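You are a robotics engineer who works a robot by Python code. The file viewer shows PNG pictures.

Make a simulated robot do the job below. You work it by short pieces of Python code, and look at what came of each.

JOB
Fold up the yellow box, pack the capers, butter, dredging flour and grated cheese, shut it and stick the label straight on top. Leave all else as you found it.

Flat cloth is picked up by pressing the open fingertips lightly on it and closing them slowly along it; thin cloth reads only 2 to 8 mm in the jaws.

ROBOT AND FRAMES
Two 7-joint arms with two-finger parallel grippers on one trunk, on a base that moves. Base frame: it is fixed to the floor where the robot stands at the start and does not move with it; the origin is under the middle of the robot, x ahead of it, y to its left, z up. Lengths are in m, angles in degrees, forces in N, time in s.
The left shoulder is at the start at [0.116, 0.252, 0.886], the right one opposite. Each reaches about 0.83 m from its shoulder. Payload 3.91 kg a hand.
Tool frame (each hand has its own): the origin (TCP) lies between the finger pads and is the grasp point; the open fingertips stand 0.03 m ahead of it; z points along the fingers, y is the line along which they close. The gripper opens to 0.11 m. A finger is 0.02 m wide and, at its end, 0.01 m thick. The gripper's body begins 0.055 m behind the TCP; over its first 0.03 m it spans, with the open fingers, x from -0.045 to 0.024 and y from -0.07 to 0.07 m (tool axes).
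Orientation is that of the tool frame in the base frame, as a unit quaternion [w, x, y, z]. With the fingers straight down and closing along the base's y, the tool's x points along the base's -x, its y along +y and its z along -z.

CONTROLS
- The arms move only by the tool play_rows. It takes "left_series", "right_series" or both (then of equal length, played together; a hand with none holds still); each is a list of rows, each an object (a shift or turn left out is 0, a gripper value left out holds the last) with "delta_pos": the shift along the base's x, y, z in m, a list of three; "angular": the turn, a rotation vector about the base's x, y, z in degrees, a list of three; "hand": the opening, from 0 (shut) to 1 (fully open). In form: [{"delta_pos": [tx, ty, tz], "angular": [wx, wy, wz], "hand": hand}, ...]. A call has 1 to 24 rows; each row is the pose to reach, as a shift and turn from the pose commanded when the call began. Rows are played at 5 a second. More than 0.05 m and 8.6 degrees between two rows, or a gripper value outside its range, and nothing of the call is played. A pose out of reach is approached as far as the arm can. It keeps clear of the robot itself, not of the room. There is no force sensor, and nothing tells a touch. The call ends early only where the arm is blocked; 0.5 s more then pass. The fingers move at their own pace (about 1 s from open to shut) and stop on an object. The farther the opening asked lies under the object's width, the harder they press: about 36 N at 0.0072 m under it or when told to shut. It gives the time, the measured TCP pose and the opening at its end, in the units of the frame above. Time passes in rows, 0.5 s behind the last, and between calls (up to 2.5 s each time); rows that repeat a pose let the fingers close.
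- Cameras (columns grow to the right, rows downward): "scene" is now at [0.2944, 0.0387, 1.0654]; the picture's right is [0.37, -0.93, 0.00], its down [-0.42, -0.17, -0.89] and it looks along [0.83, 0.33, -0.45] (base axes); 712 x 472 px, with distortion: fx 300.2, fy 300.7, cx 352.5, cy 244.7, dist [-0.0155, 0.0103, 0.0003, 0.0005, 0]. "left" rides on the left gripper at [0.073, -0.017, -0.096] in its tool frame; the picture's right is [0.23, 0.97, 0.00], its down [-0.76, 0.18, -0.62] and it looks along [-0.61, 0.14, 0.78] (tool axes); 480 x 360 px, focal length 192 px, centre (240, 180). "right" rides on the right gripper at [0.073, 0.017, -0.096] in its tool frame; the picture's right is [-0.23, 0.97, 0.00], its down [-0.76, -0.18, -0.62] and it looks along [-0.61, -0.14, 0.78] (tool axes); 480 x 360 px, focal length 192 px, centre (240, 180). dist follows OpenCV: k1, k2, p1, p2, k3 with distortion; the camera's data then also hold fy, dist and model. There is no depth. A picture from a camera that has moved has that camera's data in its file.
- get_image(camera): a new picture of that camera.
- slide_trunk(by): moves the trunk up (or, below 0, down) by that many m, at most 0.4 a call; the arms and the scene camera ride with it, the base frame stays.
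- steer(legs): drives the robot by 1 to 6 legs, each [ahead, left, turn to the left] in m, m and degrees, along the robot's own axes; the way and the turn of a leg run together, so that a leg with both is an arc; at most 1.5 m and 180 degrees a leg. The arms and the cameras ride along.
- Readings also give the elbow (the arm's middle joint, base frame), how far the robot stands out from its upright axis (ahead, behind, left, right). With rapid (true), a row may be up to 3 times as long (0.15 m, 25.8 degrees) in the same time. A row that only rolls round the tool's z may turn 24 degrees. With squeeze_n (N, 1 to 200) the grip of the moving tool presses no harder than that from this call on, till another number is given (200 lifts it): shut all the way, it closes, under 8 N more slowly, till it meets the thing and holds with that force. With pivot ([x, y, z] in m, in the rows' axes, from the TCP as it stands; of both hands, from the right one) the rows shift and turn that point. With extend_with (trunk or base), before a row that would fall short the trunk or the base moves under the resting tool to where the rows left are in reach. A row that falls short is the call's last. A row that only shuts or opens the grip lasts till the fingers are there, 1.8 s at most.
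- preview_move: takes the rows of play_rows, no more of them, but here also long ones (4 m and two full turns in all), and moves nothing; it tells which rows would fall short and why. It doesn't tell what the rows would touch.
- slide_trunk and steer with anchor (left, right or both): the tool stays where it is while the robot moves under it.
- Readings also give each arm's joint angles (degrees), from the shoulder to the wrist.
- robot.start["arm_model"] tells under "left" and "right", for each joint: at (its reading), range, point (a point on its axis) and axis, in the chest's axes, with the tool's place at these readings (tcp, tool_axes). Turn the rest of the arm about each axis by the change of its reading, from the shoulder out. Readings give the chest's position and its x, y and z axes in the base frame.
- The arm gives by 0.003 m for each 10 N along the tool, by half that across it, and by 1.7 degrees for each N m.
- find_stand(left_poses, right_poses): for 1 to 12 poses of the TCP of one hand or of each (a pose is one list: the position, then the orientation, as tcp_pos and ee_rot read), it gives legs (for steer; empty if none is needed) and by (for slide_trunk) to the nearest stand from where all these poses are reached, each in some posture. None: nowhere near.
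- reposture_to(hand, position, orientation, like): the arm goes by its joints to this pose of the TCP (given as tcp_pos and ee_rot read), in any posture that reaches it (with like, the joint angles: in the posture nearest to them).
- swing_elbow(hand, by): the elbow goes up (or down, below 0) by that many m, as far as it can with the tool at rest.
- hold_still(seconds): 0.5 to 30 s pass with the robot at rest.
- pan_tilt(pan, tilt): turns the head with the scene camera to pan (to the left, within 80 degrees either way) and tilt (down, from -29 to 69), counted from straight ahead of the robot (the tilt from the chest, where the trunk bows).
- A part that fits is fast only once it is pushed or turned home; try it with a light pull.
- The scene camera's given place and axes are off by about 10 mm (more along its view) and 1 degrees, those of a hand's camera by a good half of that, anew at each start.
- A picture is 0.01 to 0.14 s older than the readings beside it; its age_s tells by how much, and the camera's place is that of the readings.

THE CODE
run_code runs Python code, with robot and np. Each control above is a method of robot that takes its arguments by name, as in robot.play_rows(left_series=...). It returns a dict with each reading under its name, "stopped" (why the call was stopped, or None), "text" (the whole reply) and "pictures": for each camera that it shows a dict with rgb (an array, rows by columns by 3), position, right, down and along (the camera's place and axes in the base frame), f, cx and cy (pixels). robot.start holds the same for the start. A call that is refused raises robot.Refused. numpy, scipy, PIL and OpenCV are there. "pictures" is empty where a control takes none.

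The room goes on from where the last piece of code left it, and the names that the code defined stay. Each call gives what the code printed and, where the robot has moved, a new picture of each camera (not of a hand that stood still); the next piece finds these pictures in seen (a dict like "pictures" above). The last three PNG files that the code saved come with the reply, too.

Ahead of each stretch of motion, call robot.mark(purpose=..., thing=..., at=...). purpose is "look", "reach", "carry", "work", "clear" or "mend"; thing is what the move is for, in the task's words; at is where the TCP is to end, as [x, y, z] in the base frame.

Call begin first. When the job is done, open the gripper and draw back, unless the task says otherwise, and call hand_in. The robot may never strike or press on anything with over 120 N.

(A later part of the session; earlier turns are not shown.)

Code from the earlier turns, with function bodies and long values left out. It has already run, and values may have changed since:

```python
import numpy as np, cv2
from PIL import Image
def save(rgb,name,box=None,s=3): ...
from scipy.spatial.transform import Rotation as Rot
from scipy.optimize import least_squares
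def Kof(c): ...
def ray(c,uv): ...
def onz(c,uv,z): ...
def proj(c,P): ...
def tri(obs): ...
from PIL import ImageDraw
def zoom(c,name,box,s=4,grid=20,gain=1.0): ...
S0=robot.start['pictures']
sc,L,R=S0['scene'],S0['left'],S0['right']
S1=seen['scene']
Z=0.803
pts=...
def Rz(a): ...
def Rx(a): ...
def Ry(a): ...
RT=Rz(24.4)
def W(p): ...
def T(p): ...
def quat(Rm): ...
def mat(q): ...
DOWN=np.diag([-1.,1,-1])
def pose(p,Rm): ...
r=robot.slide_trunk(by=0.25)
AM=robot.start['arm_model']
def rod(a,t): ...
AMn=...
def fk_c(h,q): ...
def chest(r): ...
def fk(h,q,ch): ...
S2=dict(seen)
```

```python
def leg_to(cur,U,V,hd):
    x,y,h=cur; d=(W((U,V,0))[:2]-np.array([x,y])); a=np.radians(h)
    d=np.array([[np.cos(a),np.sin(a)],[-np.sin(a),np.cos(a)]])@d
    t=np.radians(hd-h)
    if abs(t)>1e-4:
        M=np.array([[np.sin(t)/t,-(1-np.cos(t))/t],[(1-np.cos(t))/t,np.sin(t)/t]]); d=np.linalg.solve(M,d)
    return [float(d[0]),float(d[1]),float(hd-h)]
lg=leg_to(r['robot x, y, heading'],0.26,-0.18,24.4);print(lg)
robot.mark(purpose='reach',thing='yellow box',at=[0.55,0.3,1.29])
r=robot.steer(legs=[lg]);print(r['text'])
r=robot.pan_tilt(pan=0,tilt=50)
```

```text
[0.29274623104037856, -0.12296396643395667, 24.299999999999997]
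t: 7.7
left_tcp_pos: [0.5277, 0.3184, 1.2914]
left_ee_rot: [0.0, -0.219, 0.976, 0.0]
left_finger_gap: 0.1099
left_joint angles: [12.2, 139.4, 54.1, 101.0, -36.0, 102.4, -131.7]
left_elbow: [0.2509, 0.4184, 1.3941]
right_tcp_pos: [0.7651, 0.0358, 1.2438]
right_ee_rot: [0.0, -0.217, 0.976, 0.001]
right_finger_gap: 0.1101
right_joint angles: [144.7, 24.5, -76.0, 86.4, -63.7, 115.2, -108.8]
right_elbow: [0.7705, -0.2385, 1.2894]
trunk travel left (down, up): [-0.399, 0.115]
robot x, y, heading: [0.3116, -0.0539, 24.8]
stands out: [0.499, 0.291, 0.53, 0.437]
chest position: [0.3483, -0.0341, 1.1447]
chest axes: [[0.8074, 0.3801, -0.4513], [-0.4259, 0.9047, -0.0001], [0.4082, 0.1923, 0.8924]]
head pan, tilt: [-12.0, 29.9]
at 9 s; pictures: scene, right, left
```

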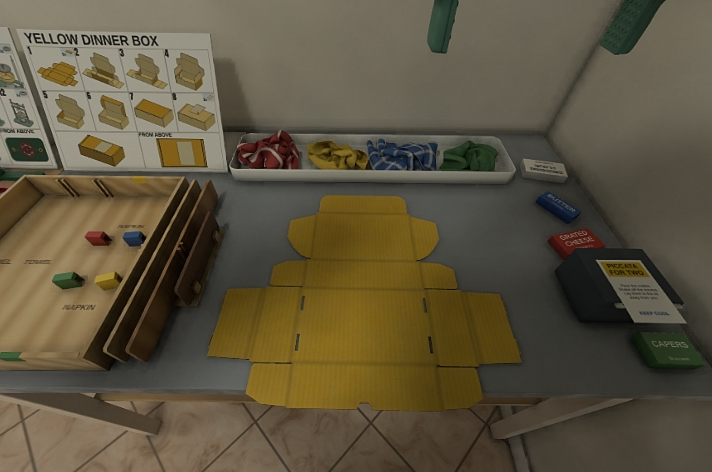

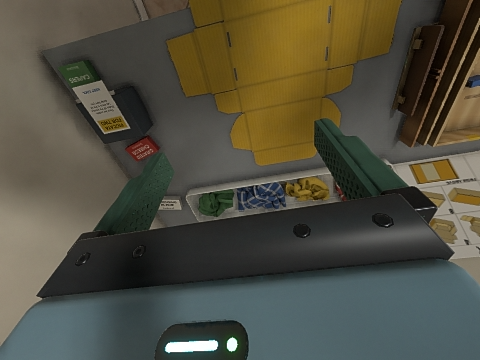

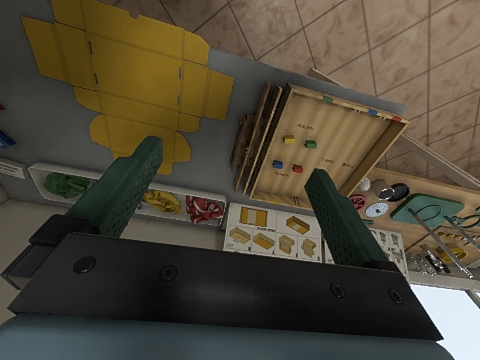

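```python
S3=dict(seen); r3=r
print(r['text'])
for k,v in S3.items(): print(k,{a:b for a,b in v.items() if a!='rgb'})
zoom(S3['scene'],'a.png',(10,20,240,180),7,grid=0,gain=1.5)
zoom(S3['scene'],'b.png',(195,185,535,420),5,gain=1.4)
zoom(S3['scene'],'c.png',(500,145,712,385),5,gain=1.5)
```

```text
t: 8.9
left_tcp_pos: [0.5293, 0.3187, 1.2905]
left_ee_rot: [0.0, -0.219, 0.976, 0.001]
left_finger_gap: 0.1099
left_joint angles: [12.2, 139.4, 54.1, 101.0, -36.0, 102.4, -131.7]
left_elbow: [0.2509, 0.4184, 1.3941]
right_tcp_pos: [0.7657, 0.0352, 1.2421]
right_ee_rot: [0.0, -0.217, 0.976, 0.001]
right_finger_gap: 0.1101
right_joint angles: [144.8, 24.5, -76.0, 86.4, -63.8, 115.2, -108.8]
right_elbow: [0.7705, -0.2385, 1.2894]
trunk travel left (down, up): [-0.399, 0.115]
robot x, y, heading: [0.3117, -0.0539, 24.8]
stands out: [0.499, 0.291, 0.53, 0.437]
chest position: [0.35, -0.0335, 1.1453]
chest axes: [[0.8072, 0.3801, -0.4516], [-0.426, 0.9047, 0.0], [0.4086, 0.1924, 0.8922]]
head pan, tilt: [0.0, 49.9]
scene {'position': array([0.4902, 0.0323, 1.2936]), 'right': array([ 0.4257, -0.9049,  0.    ]), 'down': array([-0.6923, -0.3257, -0.6439]), 'along': array([ 0.5827,  0.2741, -0.7651]), 'f': 300.2, 'cx': 352.5, 'cy': 244.7, 'fy': 300.7, 'dist': array([-0.0155,  0.0103,  0.0003,  0.0005,  0.    ]), 'model': 'radial', 'age_s': 0.046}
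right {'position': array([0.693 , 0.0192, 1.3393]), 'right': array([-0.2083,  0.9781,  0.0018]), 'down': array([0.7646, 0.1616, 0.6239]), 'along': array([ 0.6099,  0.1313, -0.7815]), 'f': 191.8, 'cx': 240.0, 'cy': 180.0, 'age_s': 0.036}
left {'position': array([0.4708, 0.2688, 1.3857]), 'right': array([-0.6201,  0.7845,  0.0002]), 'down': array([0.6141, 0.4853, 0.6223]), 'along': array([ 0.4881,  0.3861, -0.7828]), 'f': 191.8, 'cx': 240.0, 'cy': 180.0, 'age_s': 0.037}
at 9 s; pictures: a.png, b.png, c.png
```

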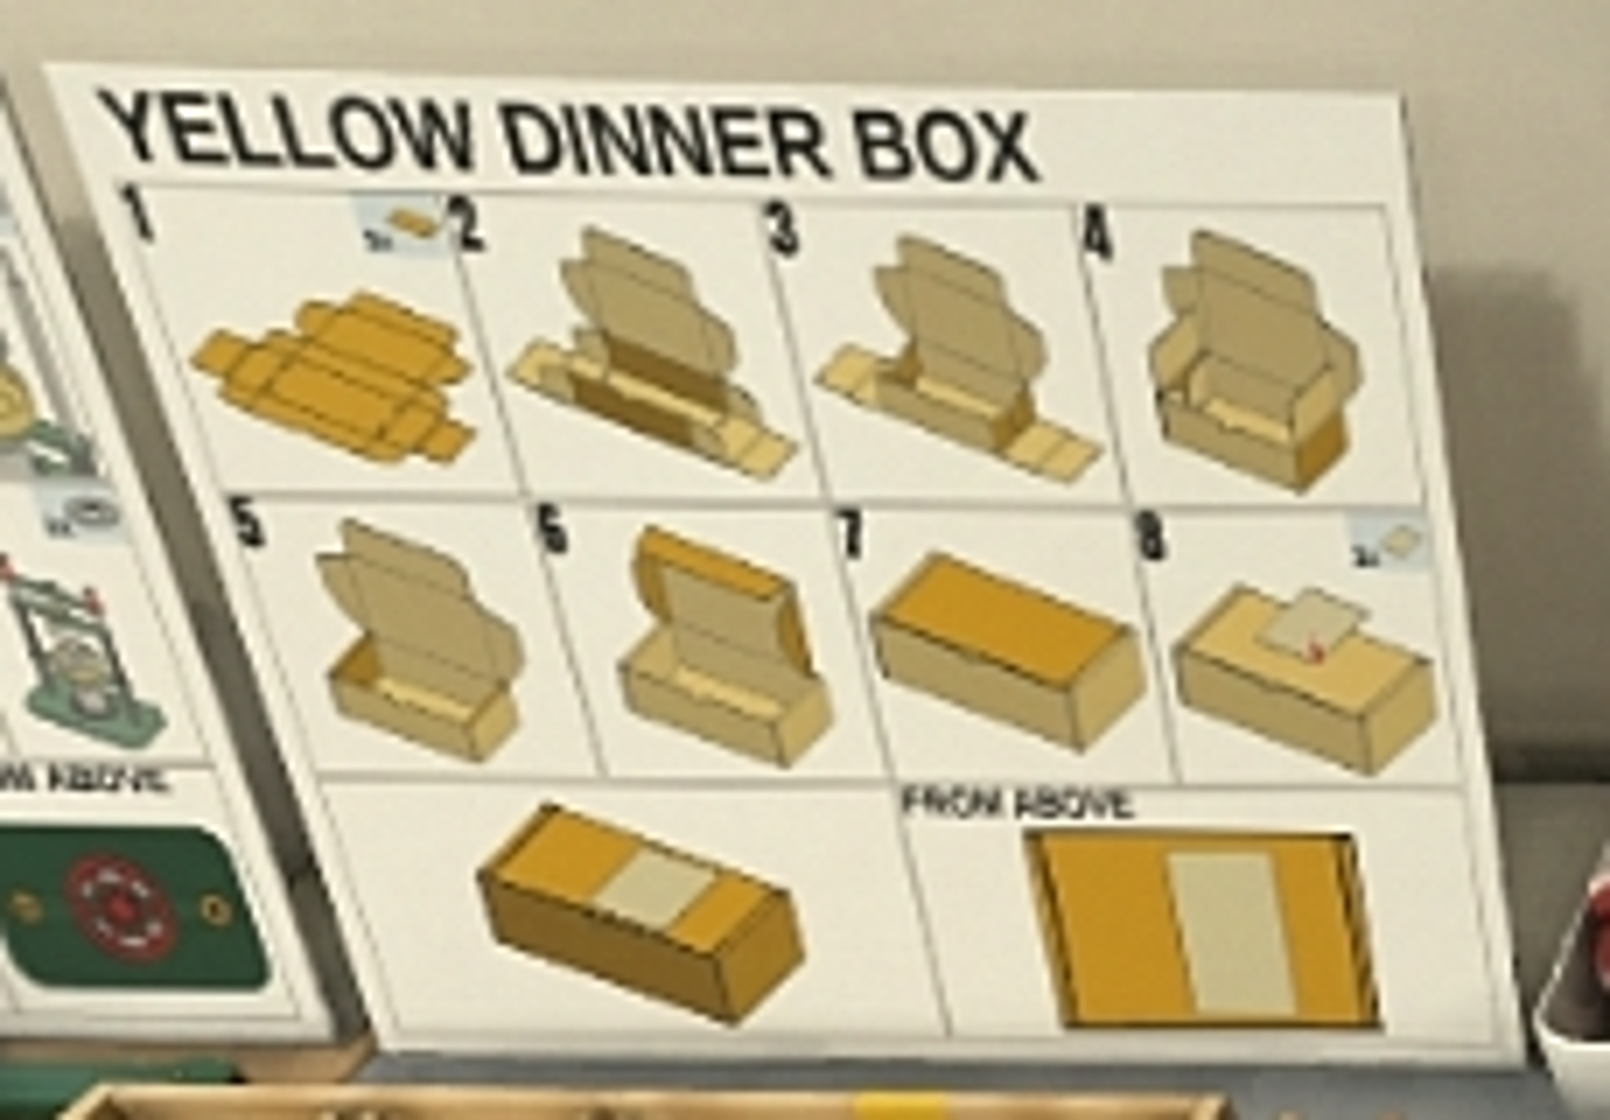

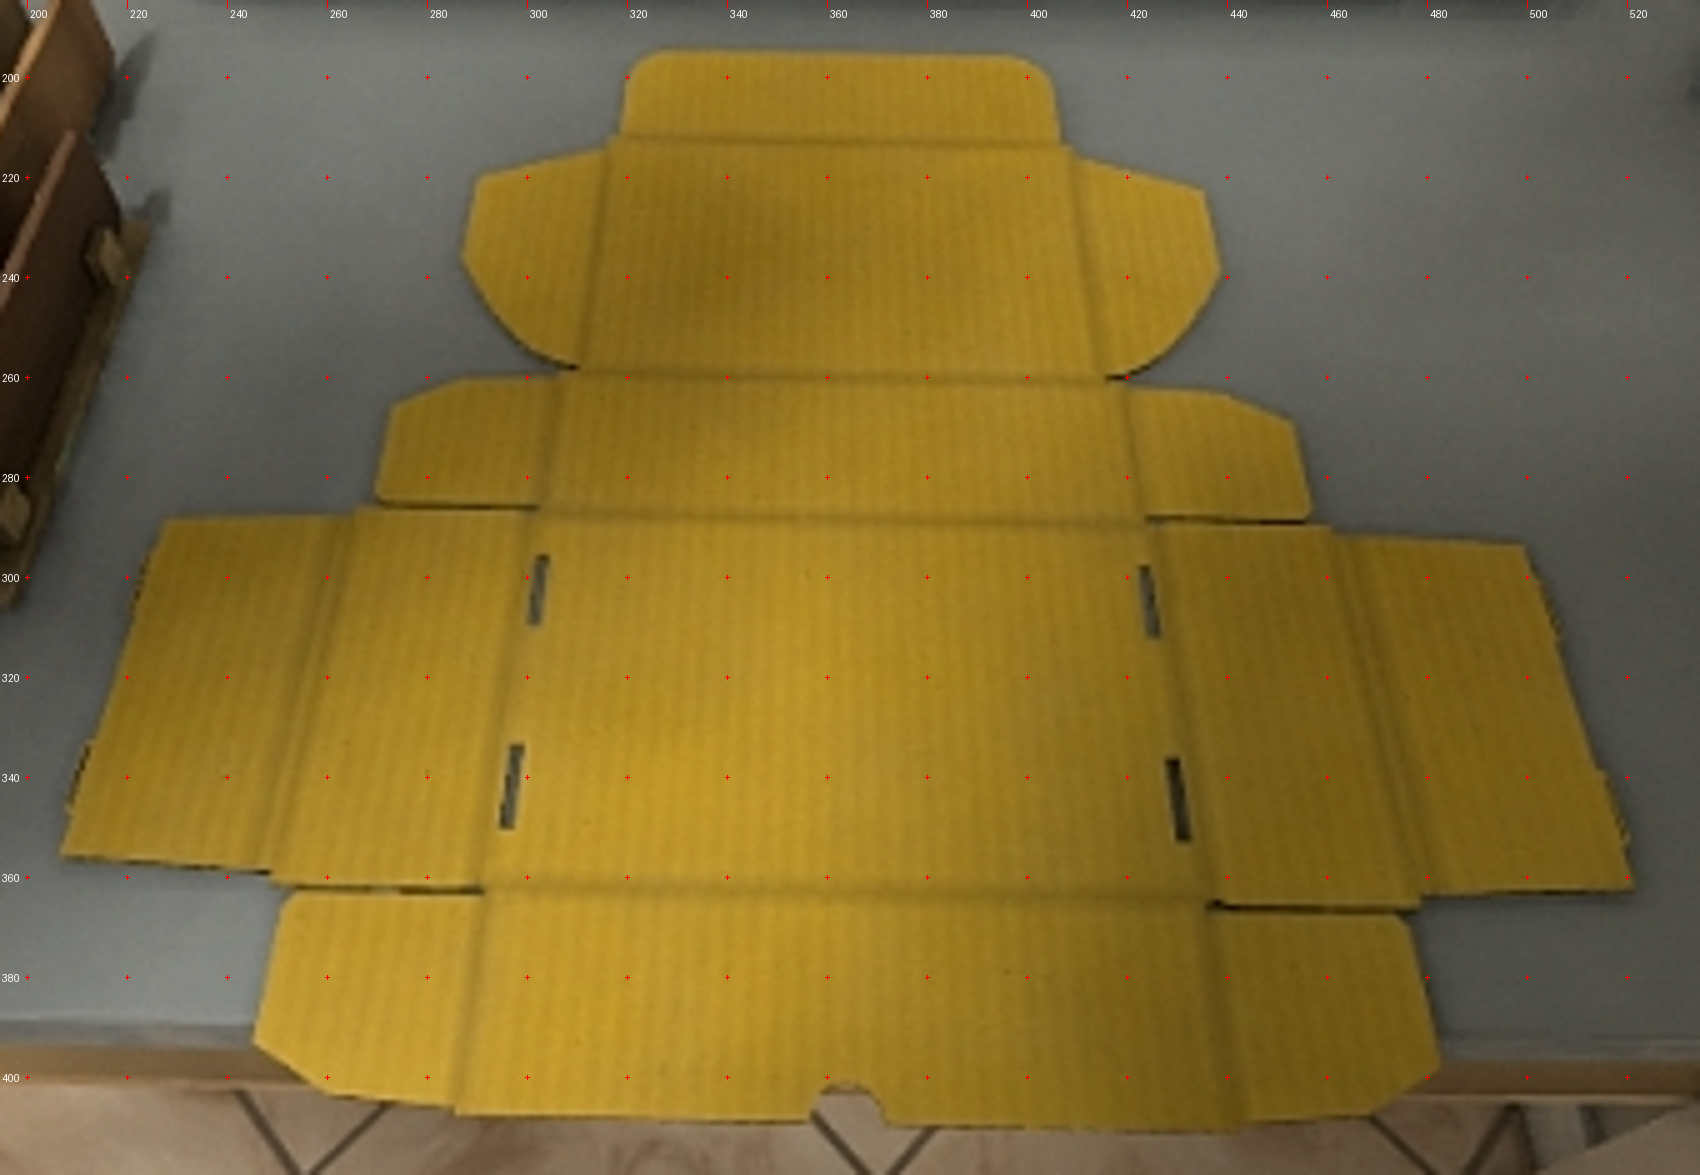

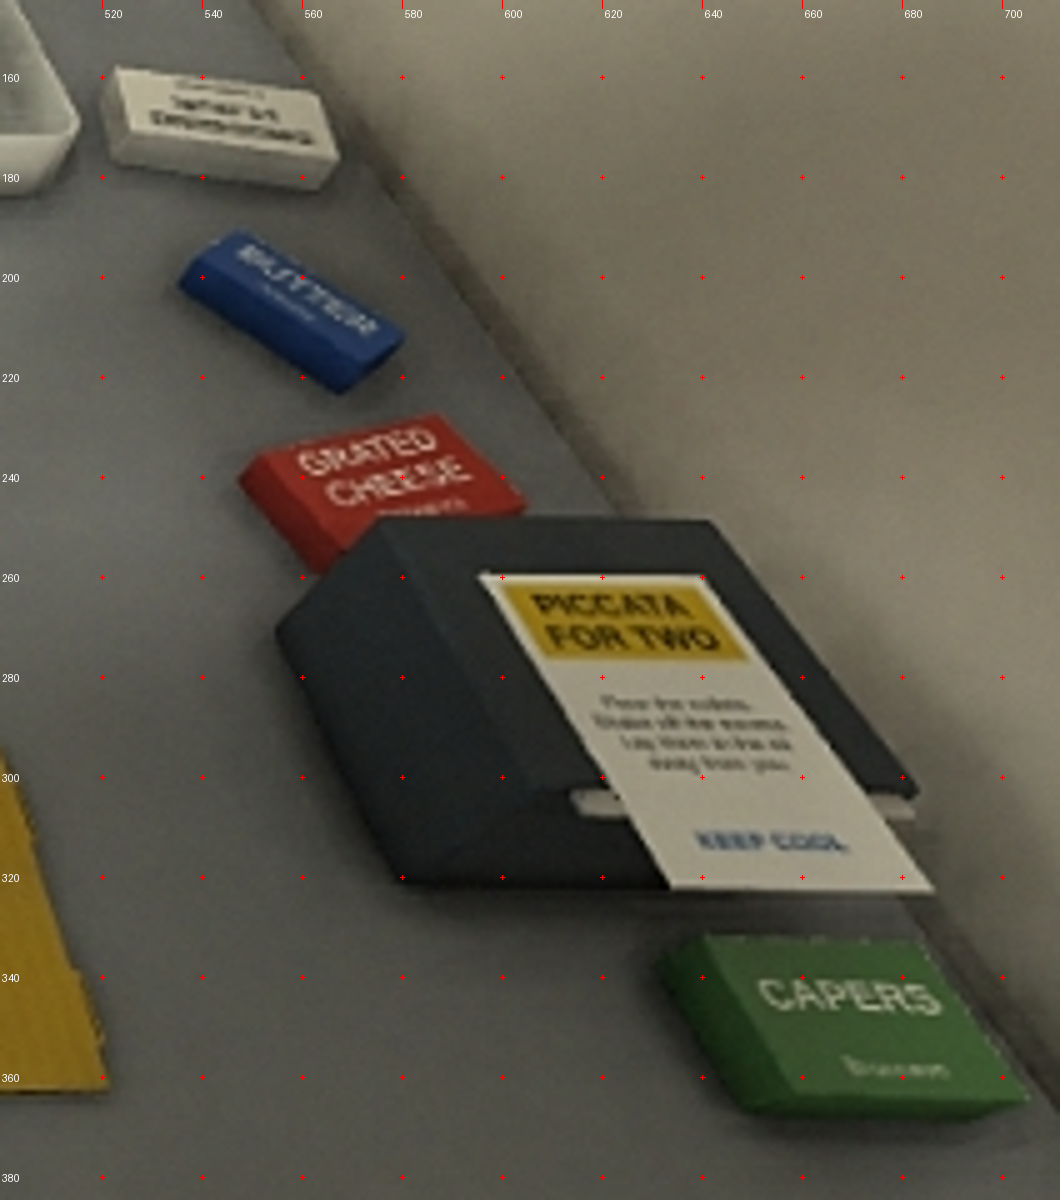

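```python
CAL={k:np.zeros(6) for k in ('scene','left','right')}
def cal(c,name,x=None):
    x=CAL[name] if x is None else x
    M=np.array([c['right'],c['down'],c['along']],float).T
    M=Rot.from_matrix(M).as_matrix()
    d=dict(c); d['position']=np.array(c['position'])+M@x[:3]
    M=M@Rot.from_rotvec(x[3:]).as_matrix()
    d['right'],d['down'],d['along']=M.T
    return d
def rect(c,z,U0,U1,V0,V1,res=0.001,rgb=None):
    us=np.arange(U1,U0,-res);vs=np.arange(V1,V0,-res)
    UU,VV=np.meshgrid(us,vs,indexing='ij')
    P=np.stack([UU.ravel(),VV.ravel(),np.full(UU.size,z)],1)@RT.T
    Q=P-c['position'];Q=np.stack([Q@c['right'],Q@c['down'],Q@c['along']],1)
    x=Q[:,0]/Q[:,2];y=Q[:,1]/Q[:,2];r2=x*x+y*y;k=c.get('dist',np.zeros(5))
    f=1+k[0]*r2+k[1]*r2*r2
    xd=x*f+2*k[2]*x*y+k[3]*(r2+2*x*x);yd=y*f+k[2]*(r2+2*y*y)+2*k[3]*x*y
    u=(xd*c['f']+c['cx']);v=(yd*c.get('fy',c['f'])+c['cy']);u[Q[:,2]<=0]=-9
    return cv2.remap(np.asarray(c['rgb'] if rgb is None else rgb),u.reshape(UU.shape).astype(np.float32),v.reshape(UU.shape).astype(np.float32),cv2.INTER_CUBIC)
views=[('scene',S3['scene']),('scene',S0['scene']),('scene',S1),('scene',S2['scene'])]+[(h,S[h]) for h in ('left','right') for S in (S0,S2,S3)]
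ims=[rect(c,0.803,0.52,1.1,-0.5,0.12) for n,c in views]
Image.fromarray(np.vstack([np.hstack(ims[:5]),np.hstack(ims[5:])])).resize((2000,748)).save('a.png')
```

```text
at 9 s; pictures: a.png
```

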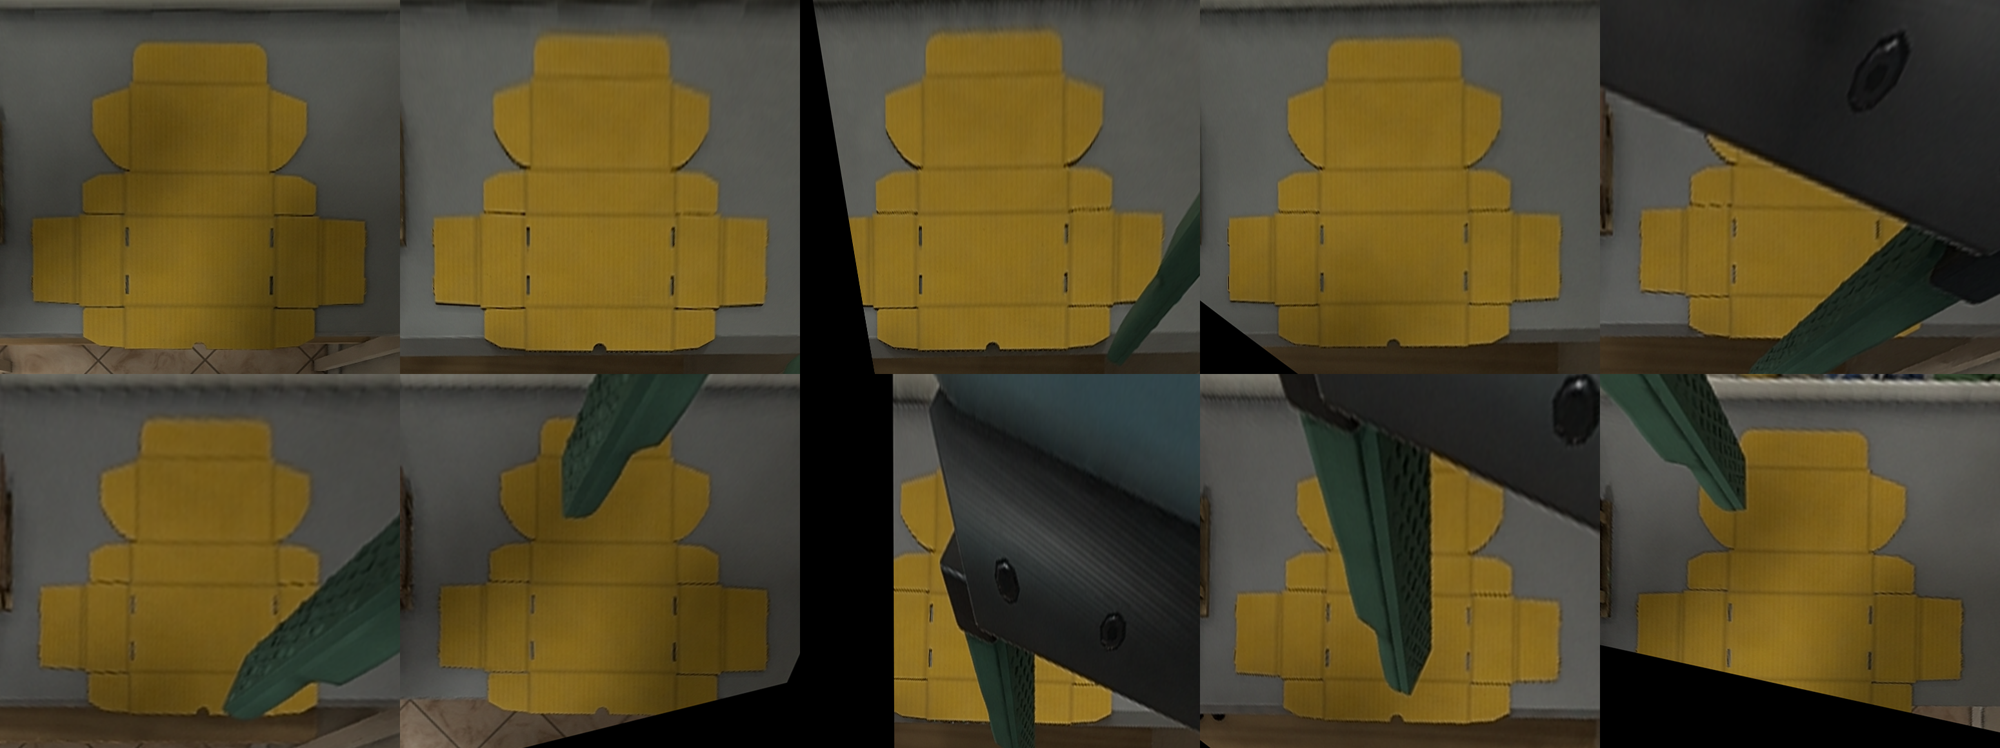

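```python
def yel(im):
    im=im.astype(np.float32); return (im[...,0]-im[...,2])/(im.sum(-1)+40)
fe_uv=[(302.1,302.5),(296.9,341.7),(424.3,304.9),(430.1,344.3),(206.7,355.7),(227.5,288.5),(521.3,362.1),(499.3,293.7),(245.1,392.9),(482.7,397.7),(363.5,402),(273,265.5),(453,268.5),(290,220),(435,222.5),(322,196),(402,198),(306,258.5),(419,260),(266,286),(458,289),(250,361),(476,366),(317,212),(407,214)]
z0=0.803
for it in range(3):
    cv=[cal(c,n) for n,c in views]
    F=np.array([T(onz(cv[0],uv,z0)) for uv in fe_uv])
    obs=[]
    for j,f in enumerate(F):
        h=0.018;s=0.025 if it==0 else 0.006
        tm=cv2.GaussianBlur(yel(rect(cv[0],z0,f[0]-h,f[0]+h,f[1]-h,f[1]+h,0.0005)),(0,0),2)
        obs.append((0,j,np.array(fe_uv[j])))
        for i in range(1,len(views)):
            rr=rect(cv[i],z0,f[0]-h-s,f[0]+h+s,f[1]-h-s,f[1]+h+s,0.0005)
            im=cv2.GaussianBlur(yel(rr),(0,0),2)
            m=cv2.matchTemplate(im,tm,cv2.TM_CCOEFF_NORMED);a,b=np.unravel_index(m.argmax(),m.shape)
            pa=rr[a:a+tm.shape[0],b:b+tm.shape[1]].astype(int)
            bad=((pa[...,1]-pa[...,0]>12)|(pa.sum(-1)<20)).mean()
            if m.max()>0.85 and 0<a<m.shape[0]-1 and 0<b<m.shape[1]-1 and bad<0.02:
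                P=W((f[0]+s-a*0.0005,f[1]+s-b*0.0005,z0)); obs.append((i,j,proj(cv[i],P)[0]))
    names=['scene','left','right']
    def res(x):
        C={n:x[6*k:6*k+6] for k,n in enumerate(names)};z=x[18];P=np.c_[x[19:].reshape(-1,2),np.full(len(F),z)]@RT.T
        pr=[proj(cal(c,n,C[n]),P) for n,c in views]
        e=[(pr[i][j]-uv)/0.4 for i,j,uv in obs]
        pri=[C[n]/np.array([.006]*3+[.01]*3)/(1 if n=='scene' else .6) for n in names]
        return np.concatenate(e+pri)
    x0=np.r_[CAL['scene'],CAL['left'],CAL['right'],z0,F[:,:2].ravel()]
    so=least_squares(res,x0,loss='soft_l1',x_scale=0.001)
    for k,n in enumerate(names): CAL[n]=so.x[6*k:6*k+6]
    z0=so.x[18];e=res(so.x)[:2*len(obs)].reshape(-1,2)*0.4
    print(len(obs),z0,np.median(np.abs(e)),CAL)
cov=np.linalg.inv(so.jac.T@so.jac);print(np.sqrt(np.diag(cov))[:21])
print([(i,sum(o[0]==i for o in obs),e[[o[0]==i for o in obs]].mean(0).round(2)) for i in range(10)])
Image.fromarray(np.clip(rect(cal(S3['scene'],'scene'),z0,0.54,1.06,-0.47,0.09,0.0004)*1.4,0,255).astype(np.uint8)).save('a.png')
```

```text
186 0.8020357980128784 0.12894267924819758 {'scene': array([-0.0056, -0.0107,  0.0184, -0.0207,  0.0167,  0.0041]), 'left': array([ 0.0037, -0.007 ,  0.0008, -0.0027, -0.0024,  0.0037]), 'right': array([ 0.0052,  0.0015, -0.002 , -0.012 , -0.0078, -0.0049])}
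182 0.8018506203661936 0.11356158039920672 {'scene': array([-0.0055, -0.0107,  0.0187, -0.0209,  0.017 ,  0.0044]), 'left': array([ 0.0038, -0.0069,  0.0008, -0.0025, -0.003 ,  0.0039]), 'right': array([ 0.0049,  0.0011, -0.0021, -0.0124, -0.0077, -0.005 ])}
183 0.8019338926949731 0.11804256544772329 {'scene': array([-0.0056, -0.0106,  0.0186, -0.0208,  0.0171,  0.0043]), 'left': array([ 0.0037, -0.007 ,  0.0007, -0.0025, -0.0027,  0.0037]), 'right': array([ 0.005 ,  0.0015, -0.0021, -0.012 , -0.0077, -0.0051])}
[0.0007 0.0011 0.0005 0.0008 0.0013 0.0009 0.0011 0.0013 0.0009 0.0016 0.0017 0.0013 0.0014 0.0013 0.0008 0.0017 0.0018 0.0015 0.0009 0.0006 0.0009]
[(0, 25, array([-0.07, -0.05])), (1, 25, array([0.02, 0.02])), (2, 19, array([-0.06,  0.04])), (3, 25, array([ 0.02, -0.03])), (4, 8, array([-0.01, -0.19])), (5, 17, array([-0.03,  0.25])), (6, 22, array([0.04, 0.01])), (7, 4, array([0.16, 0.04])), (8, 20, array([0.06, 0.05])), (9, 18, array([ 0.  , -0.03]))]
at 9 s; pictures: a.png
```

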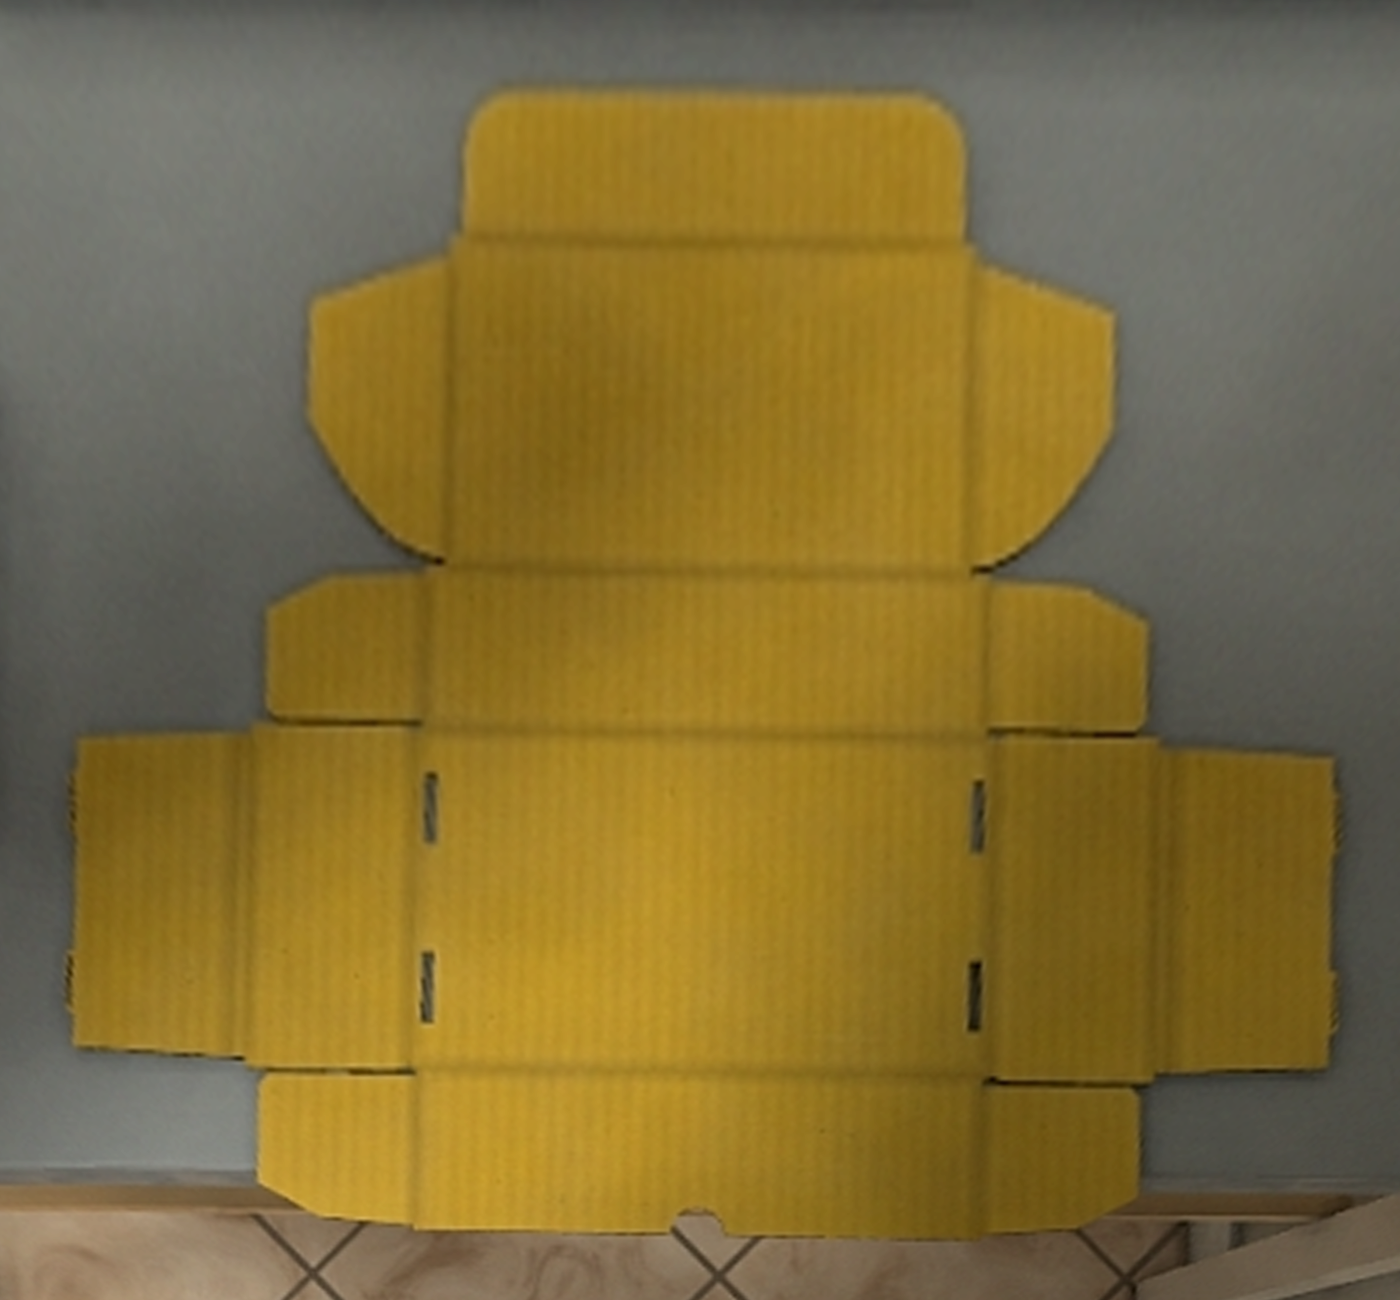

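```python
ZT=0.7992
cs=cal(S3['scene'],'scene')
sl=np.array([onz(cs,uv,0.8015) for uv in fe_uv[:4]])
O=sl.mean(0);O[2]=ZT
dv=(sl[0]+sl[1]-sl[2]-sl[3]);HD=np.degrees(np.arctan2(-dv[0],dv[1]));print(O,HD,np.linalg.norm(dv)/2)
RB=Rz(HD)
def W(p): return O+np.array(p,float)@RB.T
def T(p): return (np.array(p,float)-O)@RB
TK=0.0028
def arc(cx,cy,r,a0,a1,n=5): return [(cx+r*np.cos(a),cy+r*np.sin(a)) for a in np.radians(np.linspace(a0,a1,n))]
hx,hy=0.0675,0.115
# panels: parent, hinge point, hinge axis (valley positive), outline in flat coordinates
PAN={'base':(None,None,None,[(-hx,-hy),(hx,-hy),(hx,hy),(-hx,hy)]),
 'F':('base',(-hx,0),(0,1,0),[(-hx,-.1124),(-hx,.1124),(-.1305,.1124),(-.1305,.0105)]+arc(-.1305,0,.0105,90,-90,7)+[(-.1305,-.1124)]),
 'B':('base',(hx,0),(0,-1,0),[(hx,-.1124),(.1335,-.1124),(.1335,.1124),(hx,.1124)]),
 'lid':('B',(.1335,0),(0,-1,0),[(.1335,-.104),(.264,-.104),(.264,.104),(.1335,.104)]),
 'tuck':('lid',(.264,0),(0,-1,0),[(.264,-.1)]+arc(.307,-.082,.018,-90,0)+arc(.307,.082,.018,0,90)+[(.264,.1)])}
for n,s in (('L',1),('R',-1)):
    m=lambda L:[(x,s*y) for x,y in L]
    PAN['eF'+n]=('F',(0,s*.1124),(s,0,0),m([(-.0695,.1124),(-.0695,.176),(-.115,.176),(-.1275,.151),(-.129,.1124)]))
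    PAN['eB'+n]=('B',(0,s*.1124),(s,0,0),m([(.0695,.1124),(.0695,.176),(.115,.176),(.1285,.151),(.130,.1124)]))
    PAN['o'+n]=('base',(0,s*hy),(s,0,0),m([(-.068,hy),(.068,hy),(.068,.180),(-.068,.180)]))
    PAN['s'+n]=('o'+n,(0,s*.180),(s,0,0),m([(-.065,.180),(.065,.180),(.065,.1865),(-.065,.1865)]))
    PAN['i'+n]=('s'+n,(0,s*.1865),(s,0,0),m([(-.065,.1865),(.065,.1865),(.0615,.251),(.049,.251),(.048,.254),(.024,.254),(.023,.251),(-.023,.251),(-.024,.254),(-.048,.254),(-.049,.251),(-.0615,.251)]))
    PAN['d'+n]=('lid',(0,s*.104),(s,0,0),m([(.135,.104),(.139,.118),(.150,.132),(.170,.147),(.195,.1605),(.237,.1605),(.258,.104)]))
def panel_T(st):
    out={};Rm=Rz(st.get('yaw',0));out['base']=(Rm,np.array([st.get('x',0),st.get('y',0),st.get('z',0)]))
    for k,(par,hp,ax,_) in PAN.items():
        if par is None: continue
        Rp,tp=out[par];Ri=rod(np.array(ax,float),np.radians(st.get(k,0)));h=np.array([hp[0],hp[1],TK/2])
        out[k]=(Rp@Ri,tp+Rp@(h-Ri@h))
    return out
def panel_pts(st,zz=TK/2):
    TT=panel_T(st)
    return {k:np.array([(x,y,zz) for x,y in PAN[k][3]])@TT[k][0].T+TT[k][1] for k in PAN}
def view(c,name,cam='scene',st=None,box=None,s=4,gain=1.4,pts=None,only=None,grid=20,zz=TK/2):
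    cc=cal(c,cam);h,w=c['rgb'].shape[:2]
    box=box or (0,0,w,h)
    zoom(c,name,box,s,grid=grid,gain=gain)
    im=Image.open(name);d=ImageDraw.Draw(im)
    f=lambda uv:((uv[0]-box[0]+.5)*s,(uv[1]-box[1]+.5)*s)
    if st is not None:
        for k,P in panel_pts(st,zz).items():
            if only and k not in only: continue
            P=np.vstack([P,P[:1]])
            for a,b in zip(P[:-1],P[1:]):
                L=W(np.linspace(a,b,6))
                if ((L-cc['position'])@cc['along']).min()<0.01: continue
                d.line([f(u) for u in proj(cc,L)],fill=(0,255,255),width=1)
    if pts is not None:
        for u in proj(cc,W(np.atleast_2d(pts))):
            X,Y=f(u);d.ellipse([X-3,Y-3,X+3,Y+3],outline=(255,0,255))
    im.save(name)
def bz(c,cam,uv,z): return T(onz(cal(c,cam),uv,ZT+z))
def btri(*obs):
    P,e=tri([(cal(c,n),uv) for c,n,uv in obs]);return T(P),np.round(e,4)
view(S3['scene'],'a.png',st={},box=(195,185,535,420),s=5,zz=TK)
print('edge',bz(S3['scene'],'scene',(200,389),0),bz(S3['scene'],'scene',(530,393),0))
print('robot',T([r['robot x, y, heading'][0],r['robot x, y, heading'][1],ZT]),T(r['chest position']))
print('rack',[bz(S3['scene'],'scene',uv,0.0) for uv in ((196,305),(224,232),(150,362))])
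print('disp',[bz(S3['scene'],'scene',uv,0.0) for uv in ((579,321),(554.5,271))])
print('corner',bz(S3['scene'],'scene',(550,136),0),bz(S3['scene'],'scene',(705,355),0),bz(S3['scene'],'scene',(380,184),0))
```

```text
[0.7158 0.1151 0.7992] 23.46088095066853 0.21915219128196
edge [-0.1104  0.2459  0.    ] [-0.1067 -0.2502  0.    ]
robot [-0.438   0.0058  0.    ] [-0.3948  0.0093  0.3461]
rack [array([0.0277, 0.2993, 0.    ]), array([ 0.2013,  0.2984, -0.    ]), array([-0.0728,  0.338 ,  0.    ])]
disp [array([ 0.0113, -0.378 ,  0.    ]), array([ 0.1163, -0.3778,  0.    ])]
corner [ 0.6061 -0.5645  0.    ] [-0.0429 -0.5554  0.    ] [ 0.3689 -0.0442  0.    ]
at 9 s; pictures: a.png
```

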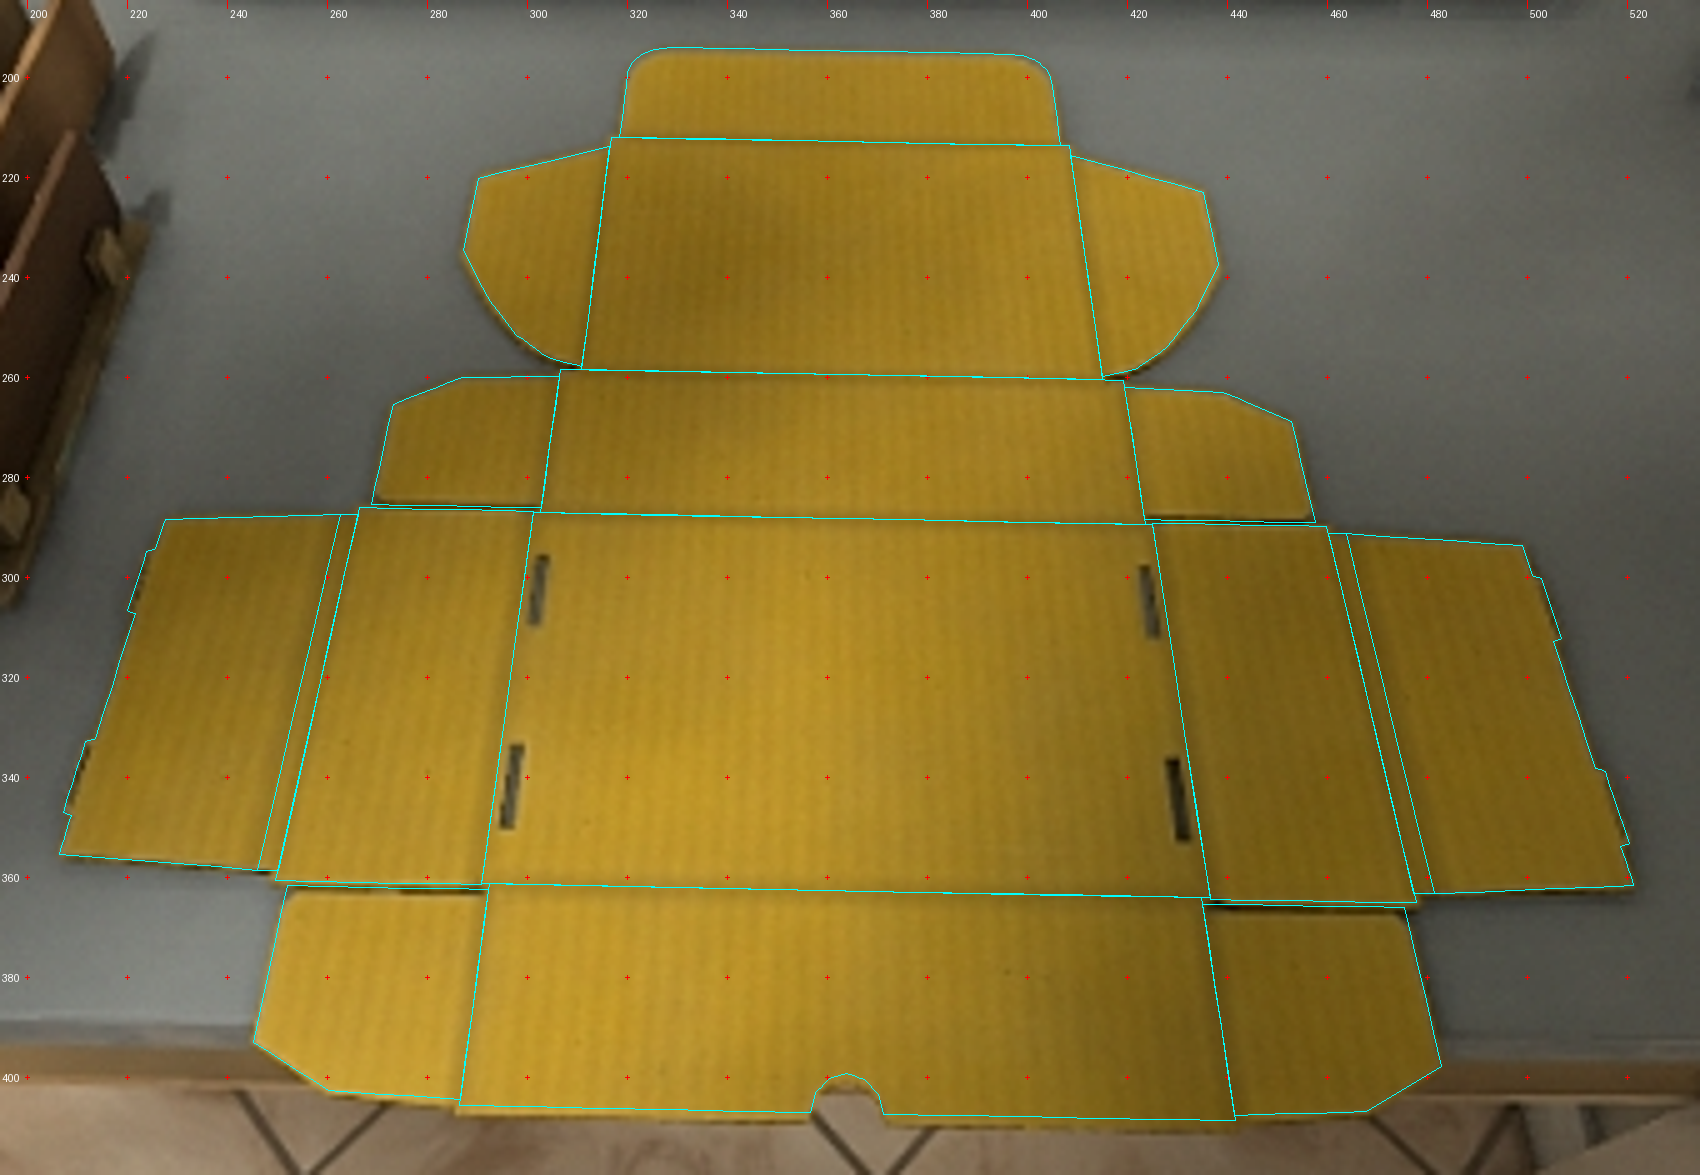

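```python
PAN['F']=('base',(-hx,0),(0,1,0),[(-hx,-.1124),(-hx,.1124),(-.1328,.1124),(-.1328,.0105)]+arc(-.1328,0,.0105,90,-90,7)+[(-.1328,-.1124)])
# right hand in S1 (pose at start) and S2
p1=np.array([0.4518,-0.1145,0.9933]);R1=mat([0,.001,1,.001])
p2=np.array([0.4533,-0.1143,1.2425]);R2=mat([-0.001,0,1,.001])
def boxpts(x0,x1,y0,y1,z0,z1): return np.array([(x,y,z) for x in (x0,x1) for y in (y0,y1) for z in (z0,z1)])
fp=np.vstack([boxpts(-.01,.01,.055,.065,.03,.03),boxpts(-.01,.01,-.055,-.065,.03,.03),boxpts(-.045,.024,-.07,.07,-.055,-.085)])
view(S1,'a.png',box=(310,0,700,300),s=4,pts=T(p1+fp@R1.T),gain=1.8)
view(S2['scene'],'b.png',box=(290,0,560,250),s=5,pts=T(p2+fp@R2.T),gain=1.8)
pr=np.array(r3['right_tcp_pos']);Rr=mat(r3['right_ee_rot'])
view(S3['right'],'c.png','right',box=(40,90,460,300),s=4,pts=T(pr+fp[:16]@Rr.T),gain=1.8)
```

```text
at 9 s; pictures: a.png, b.png, c.png
```

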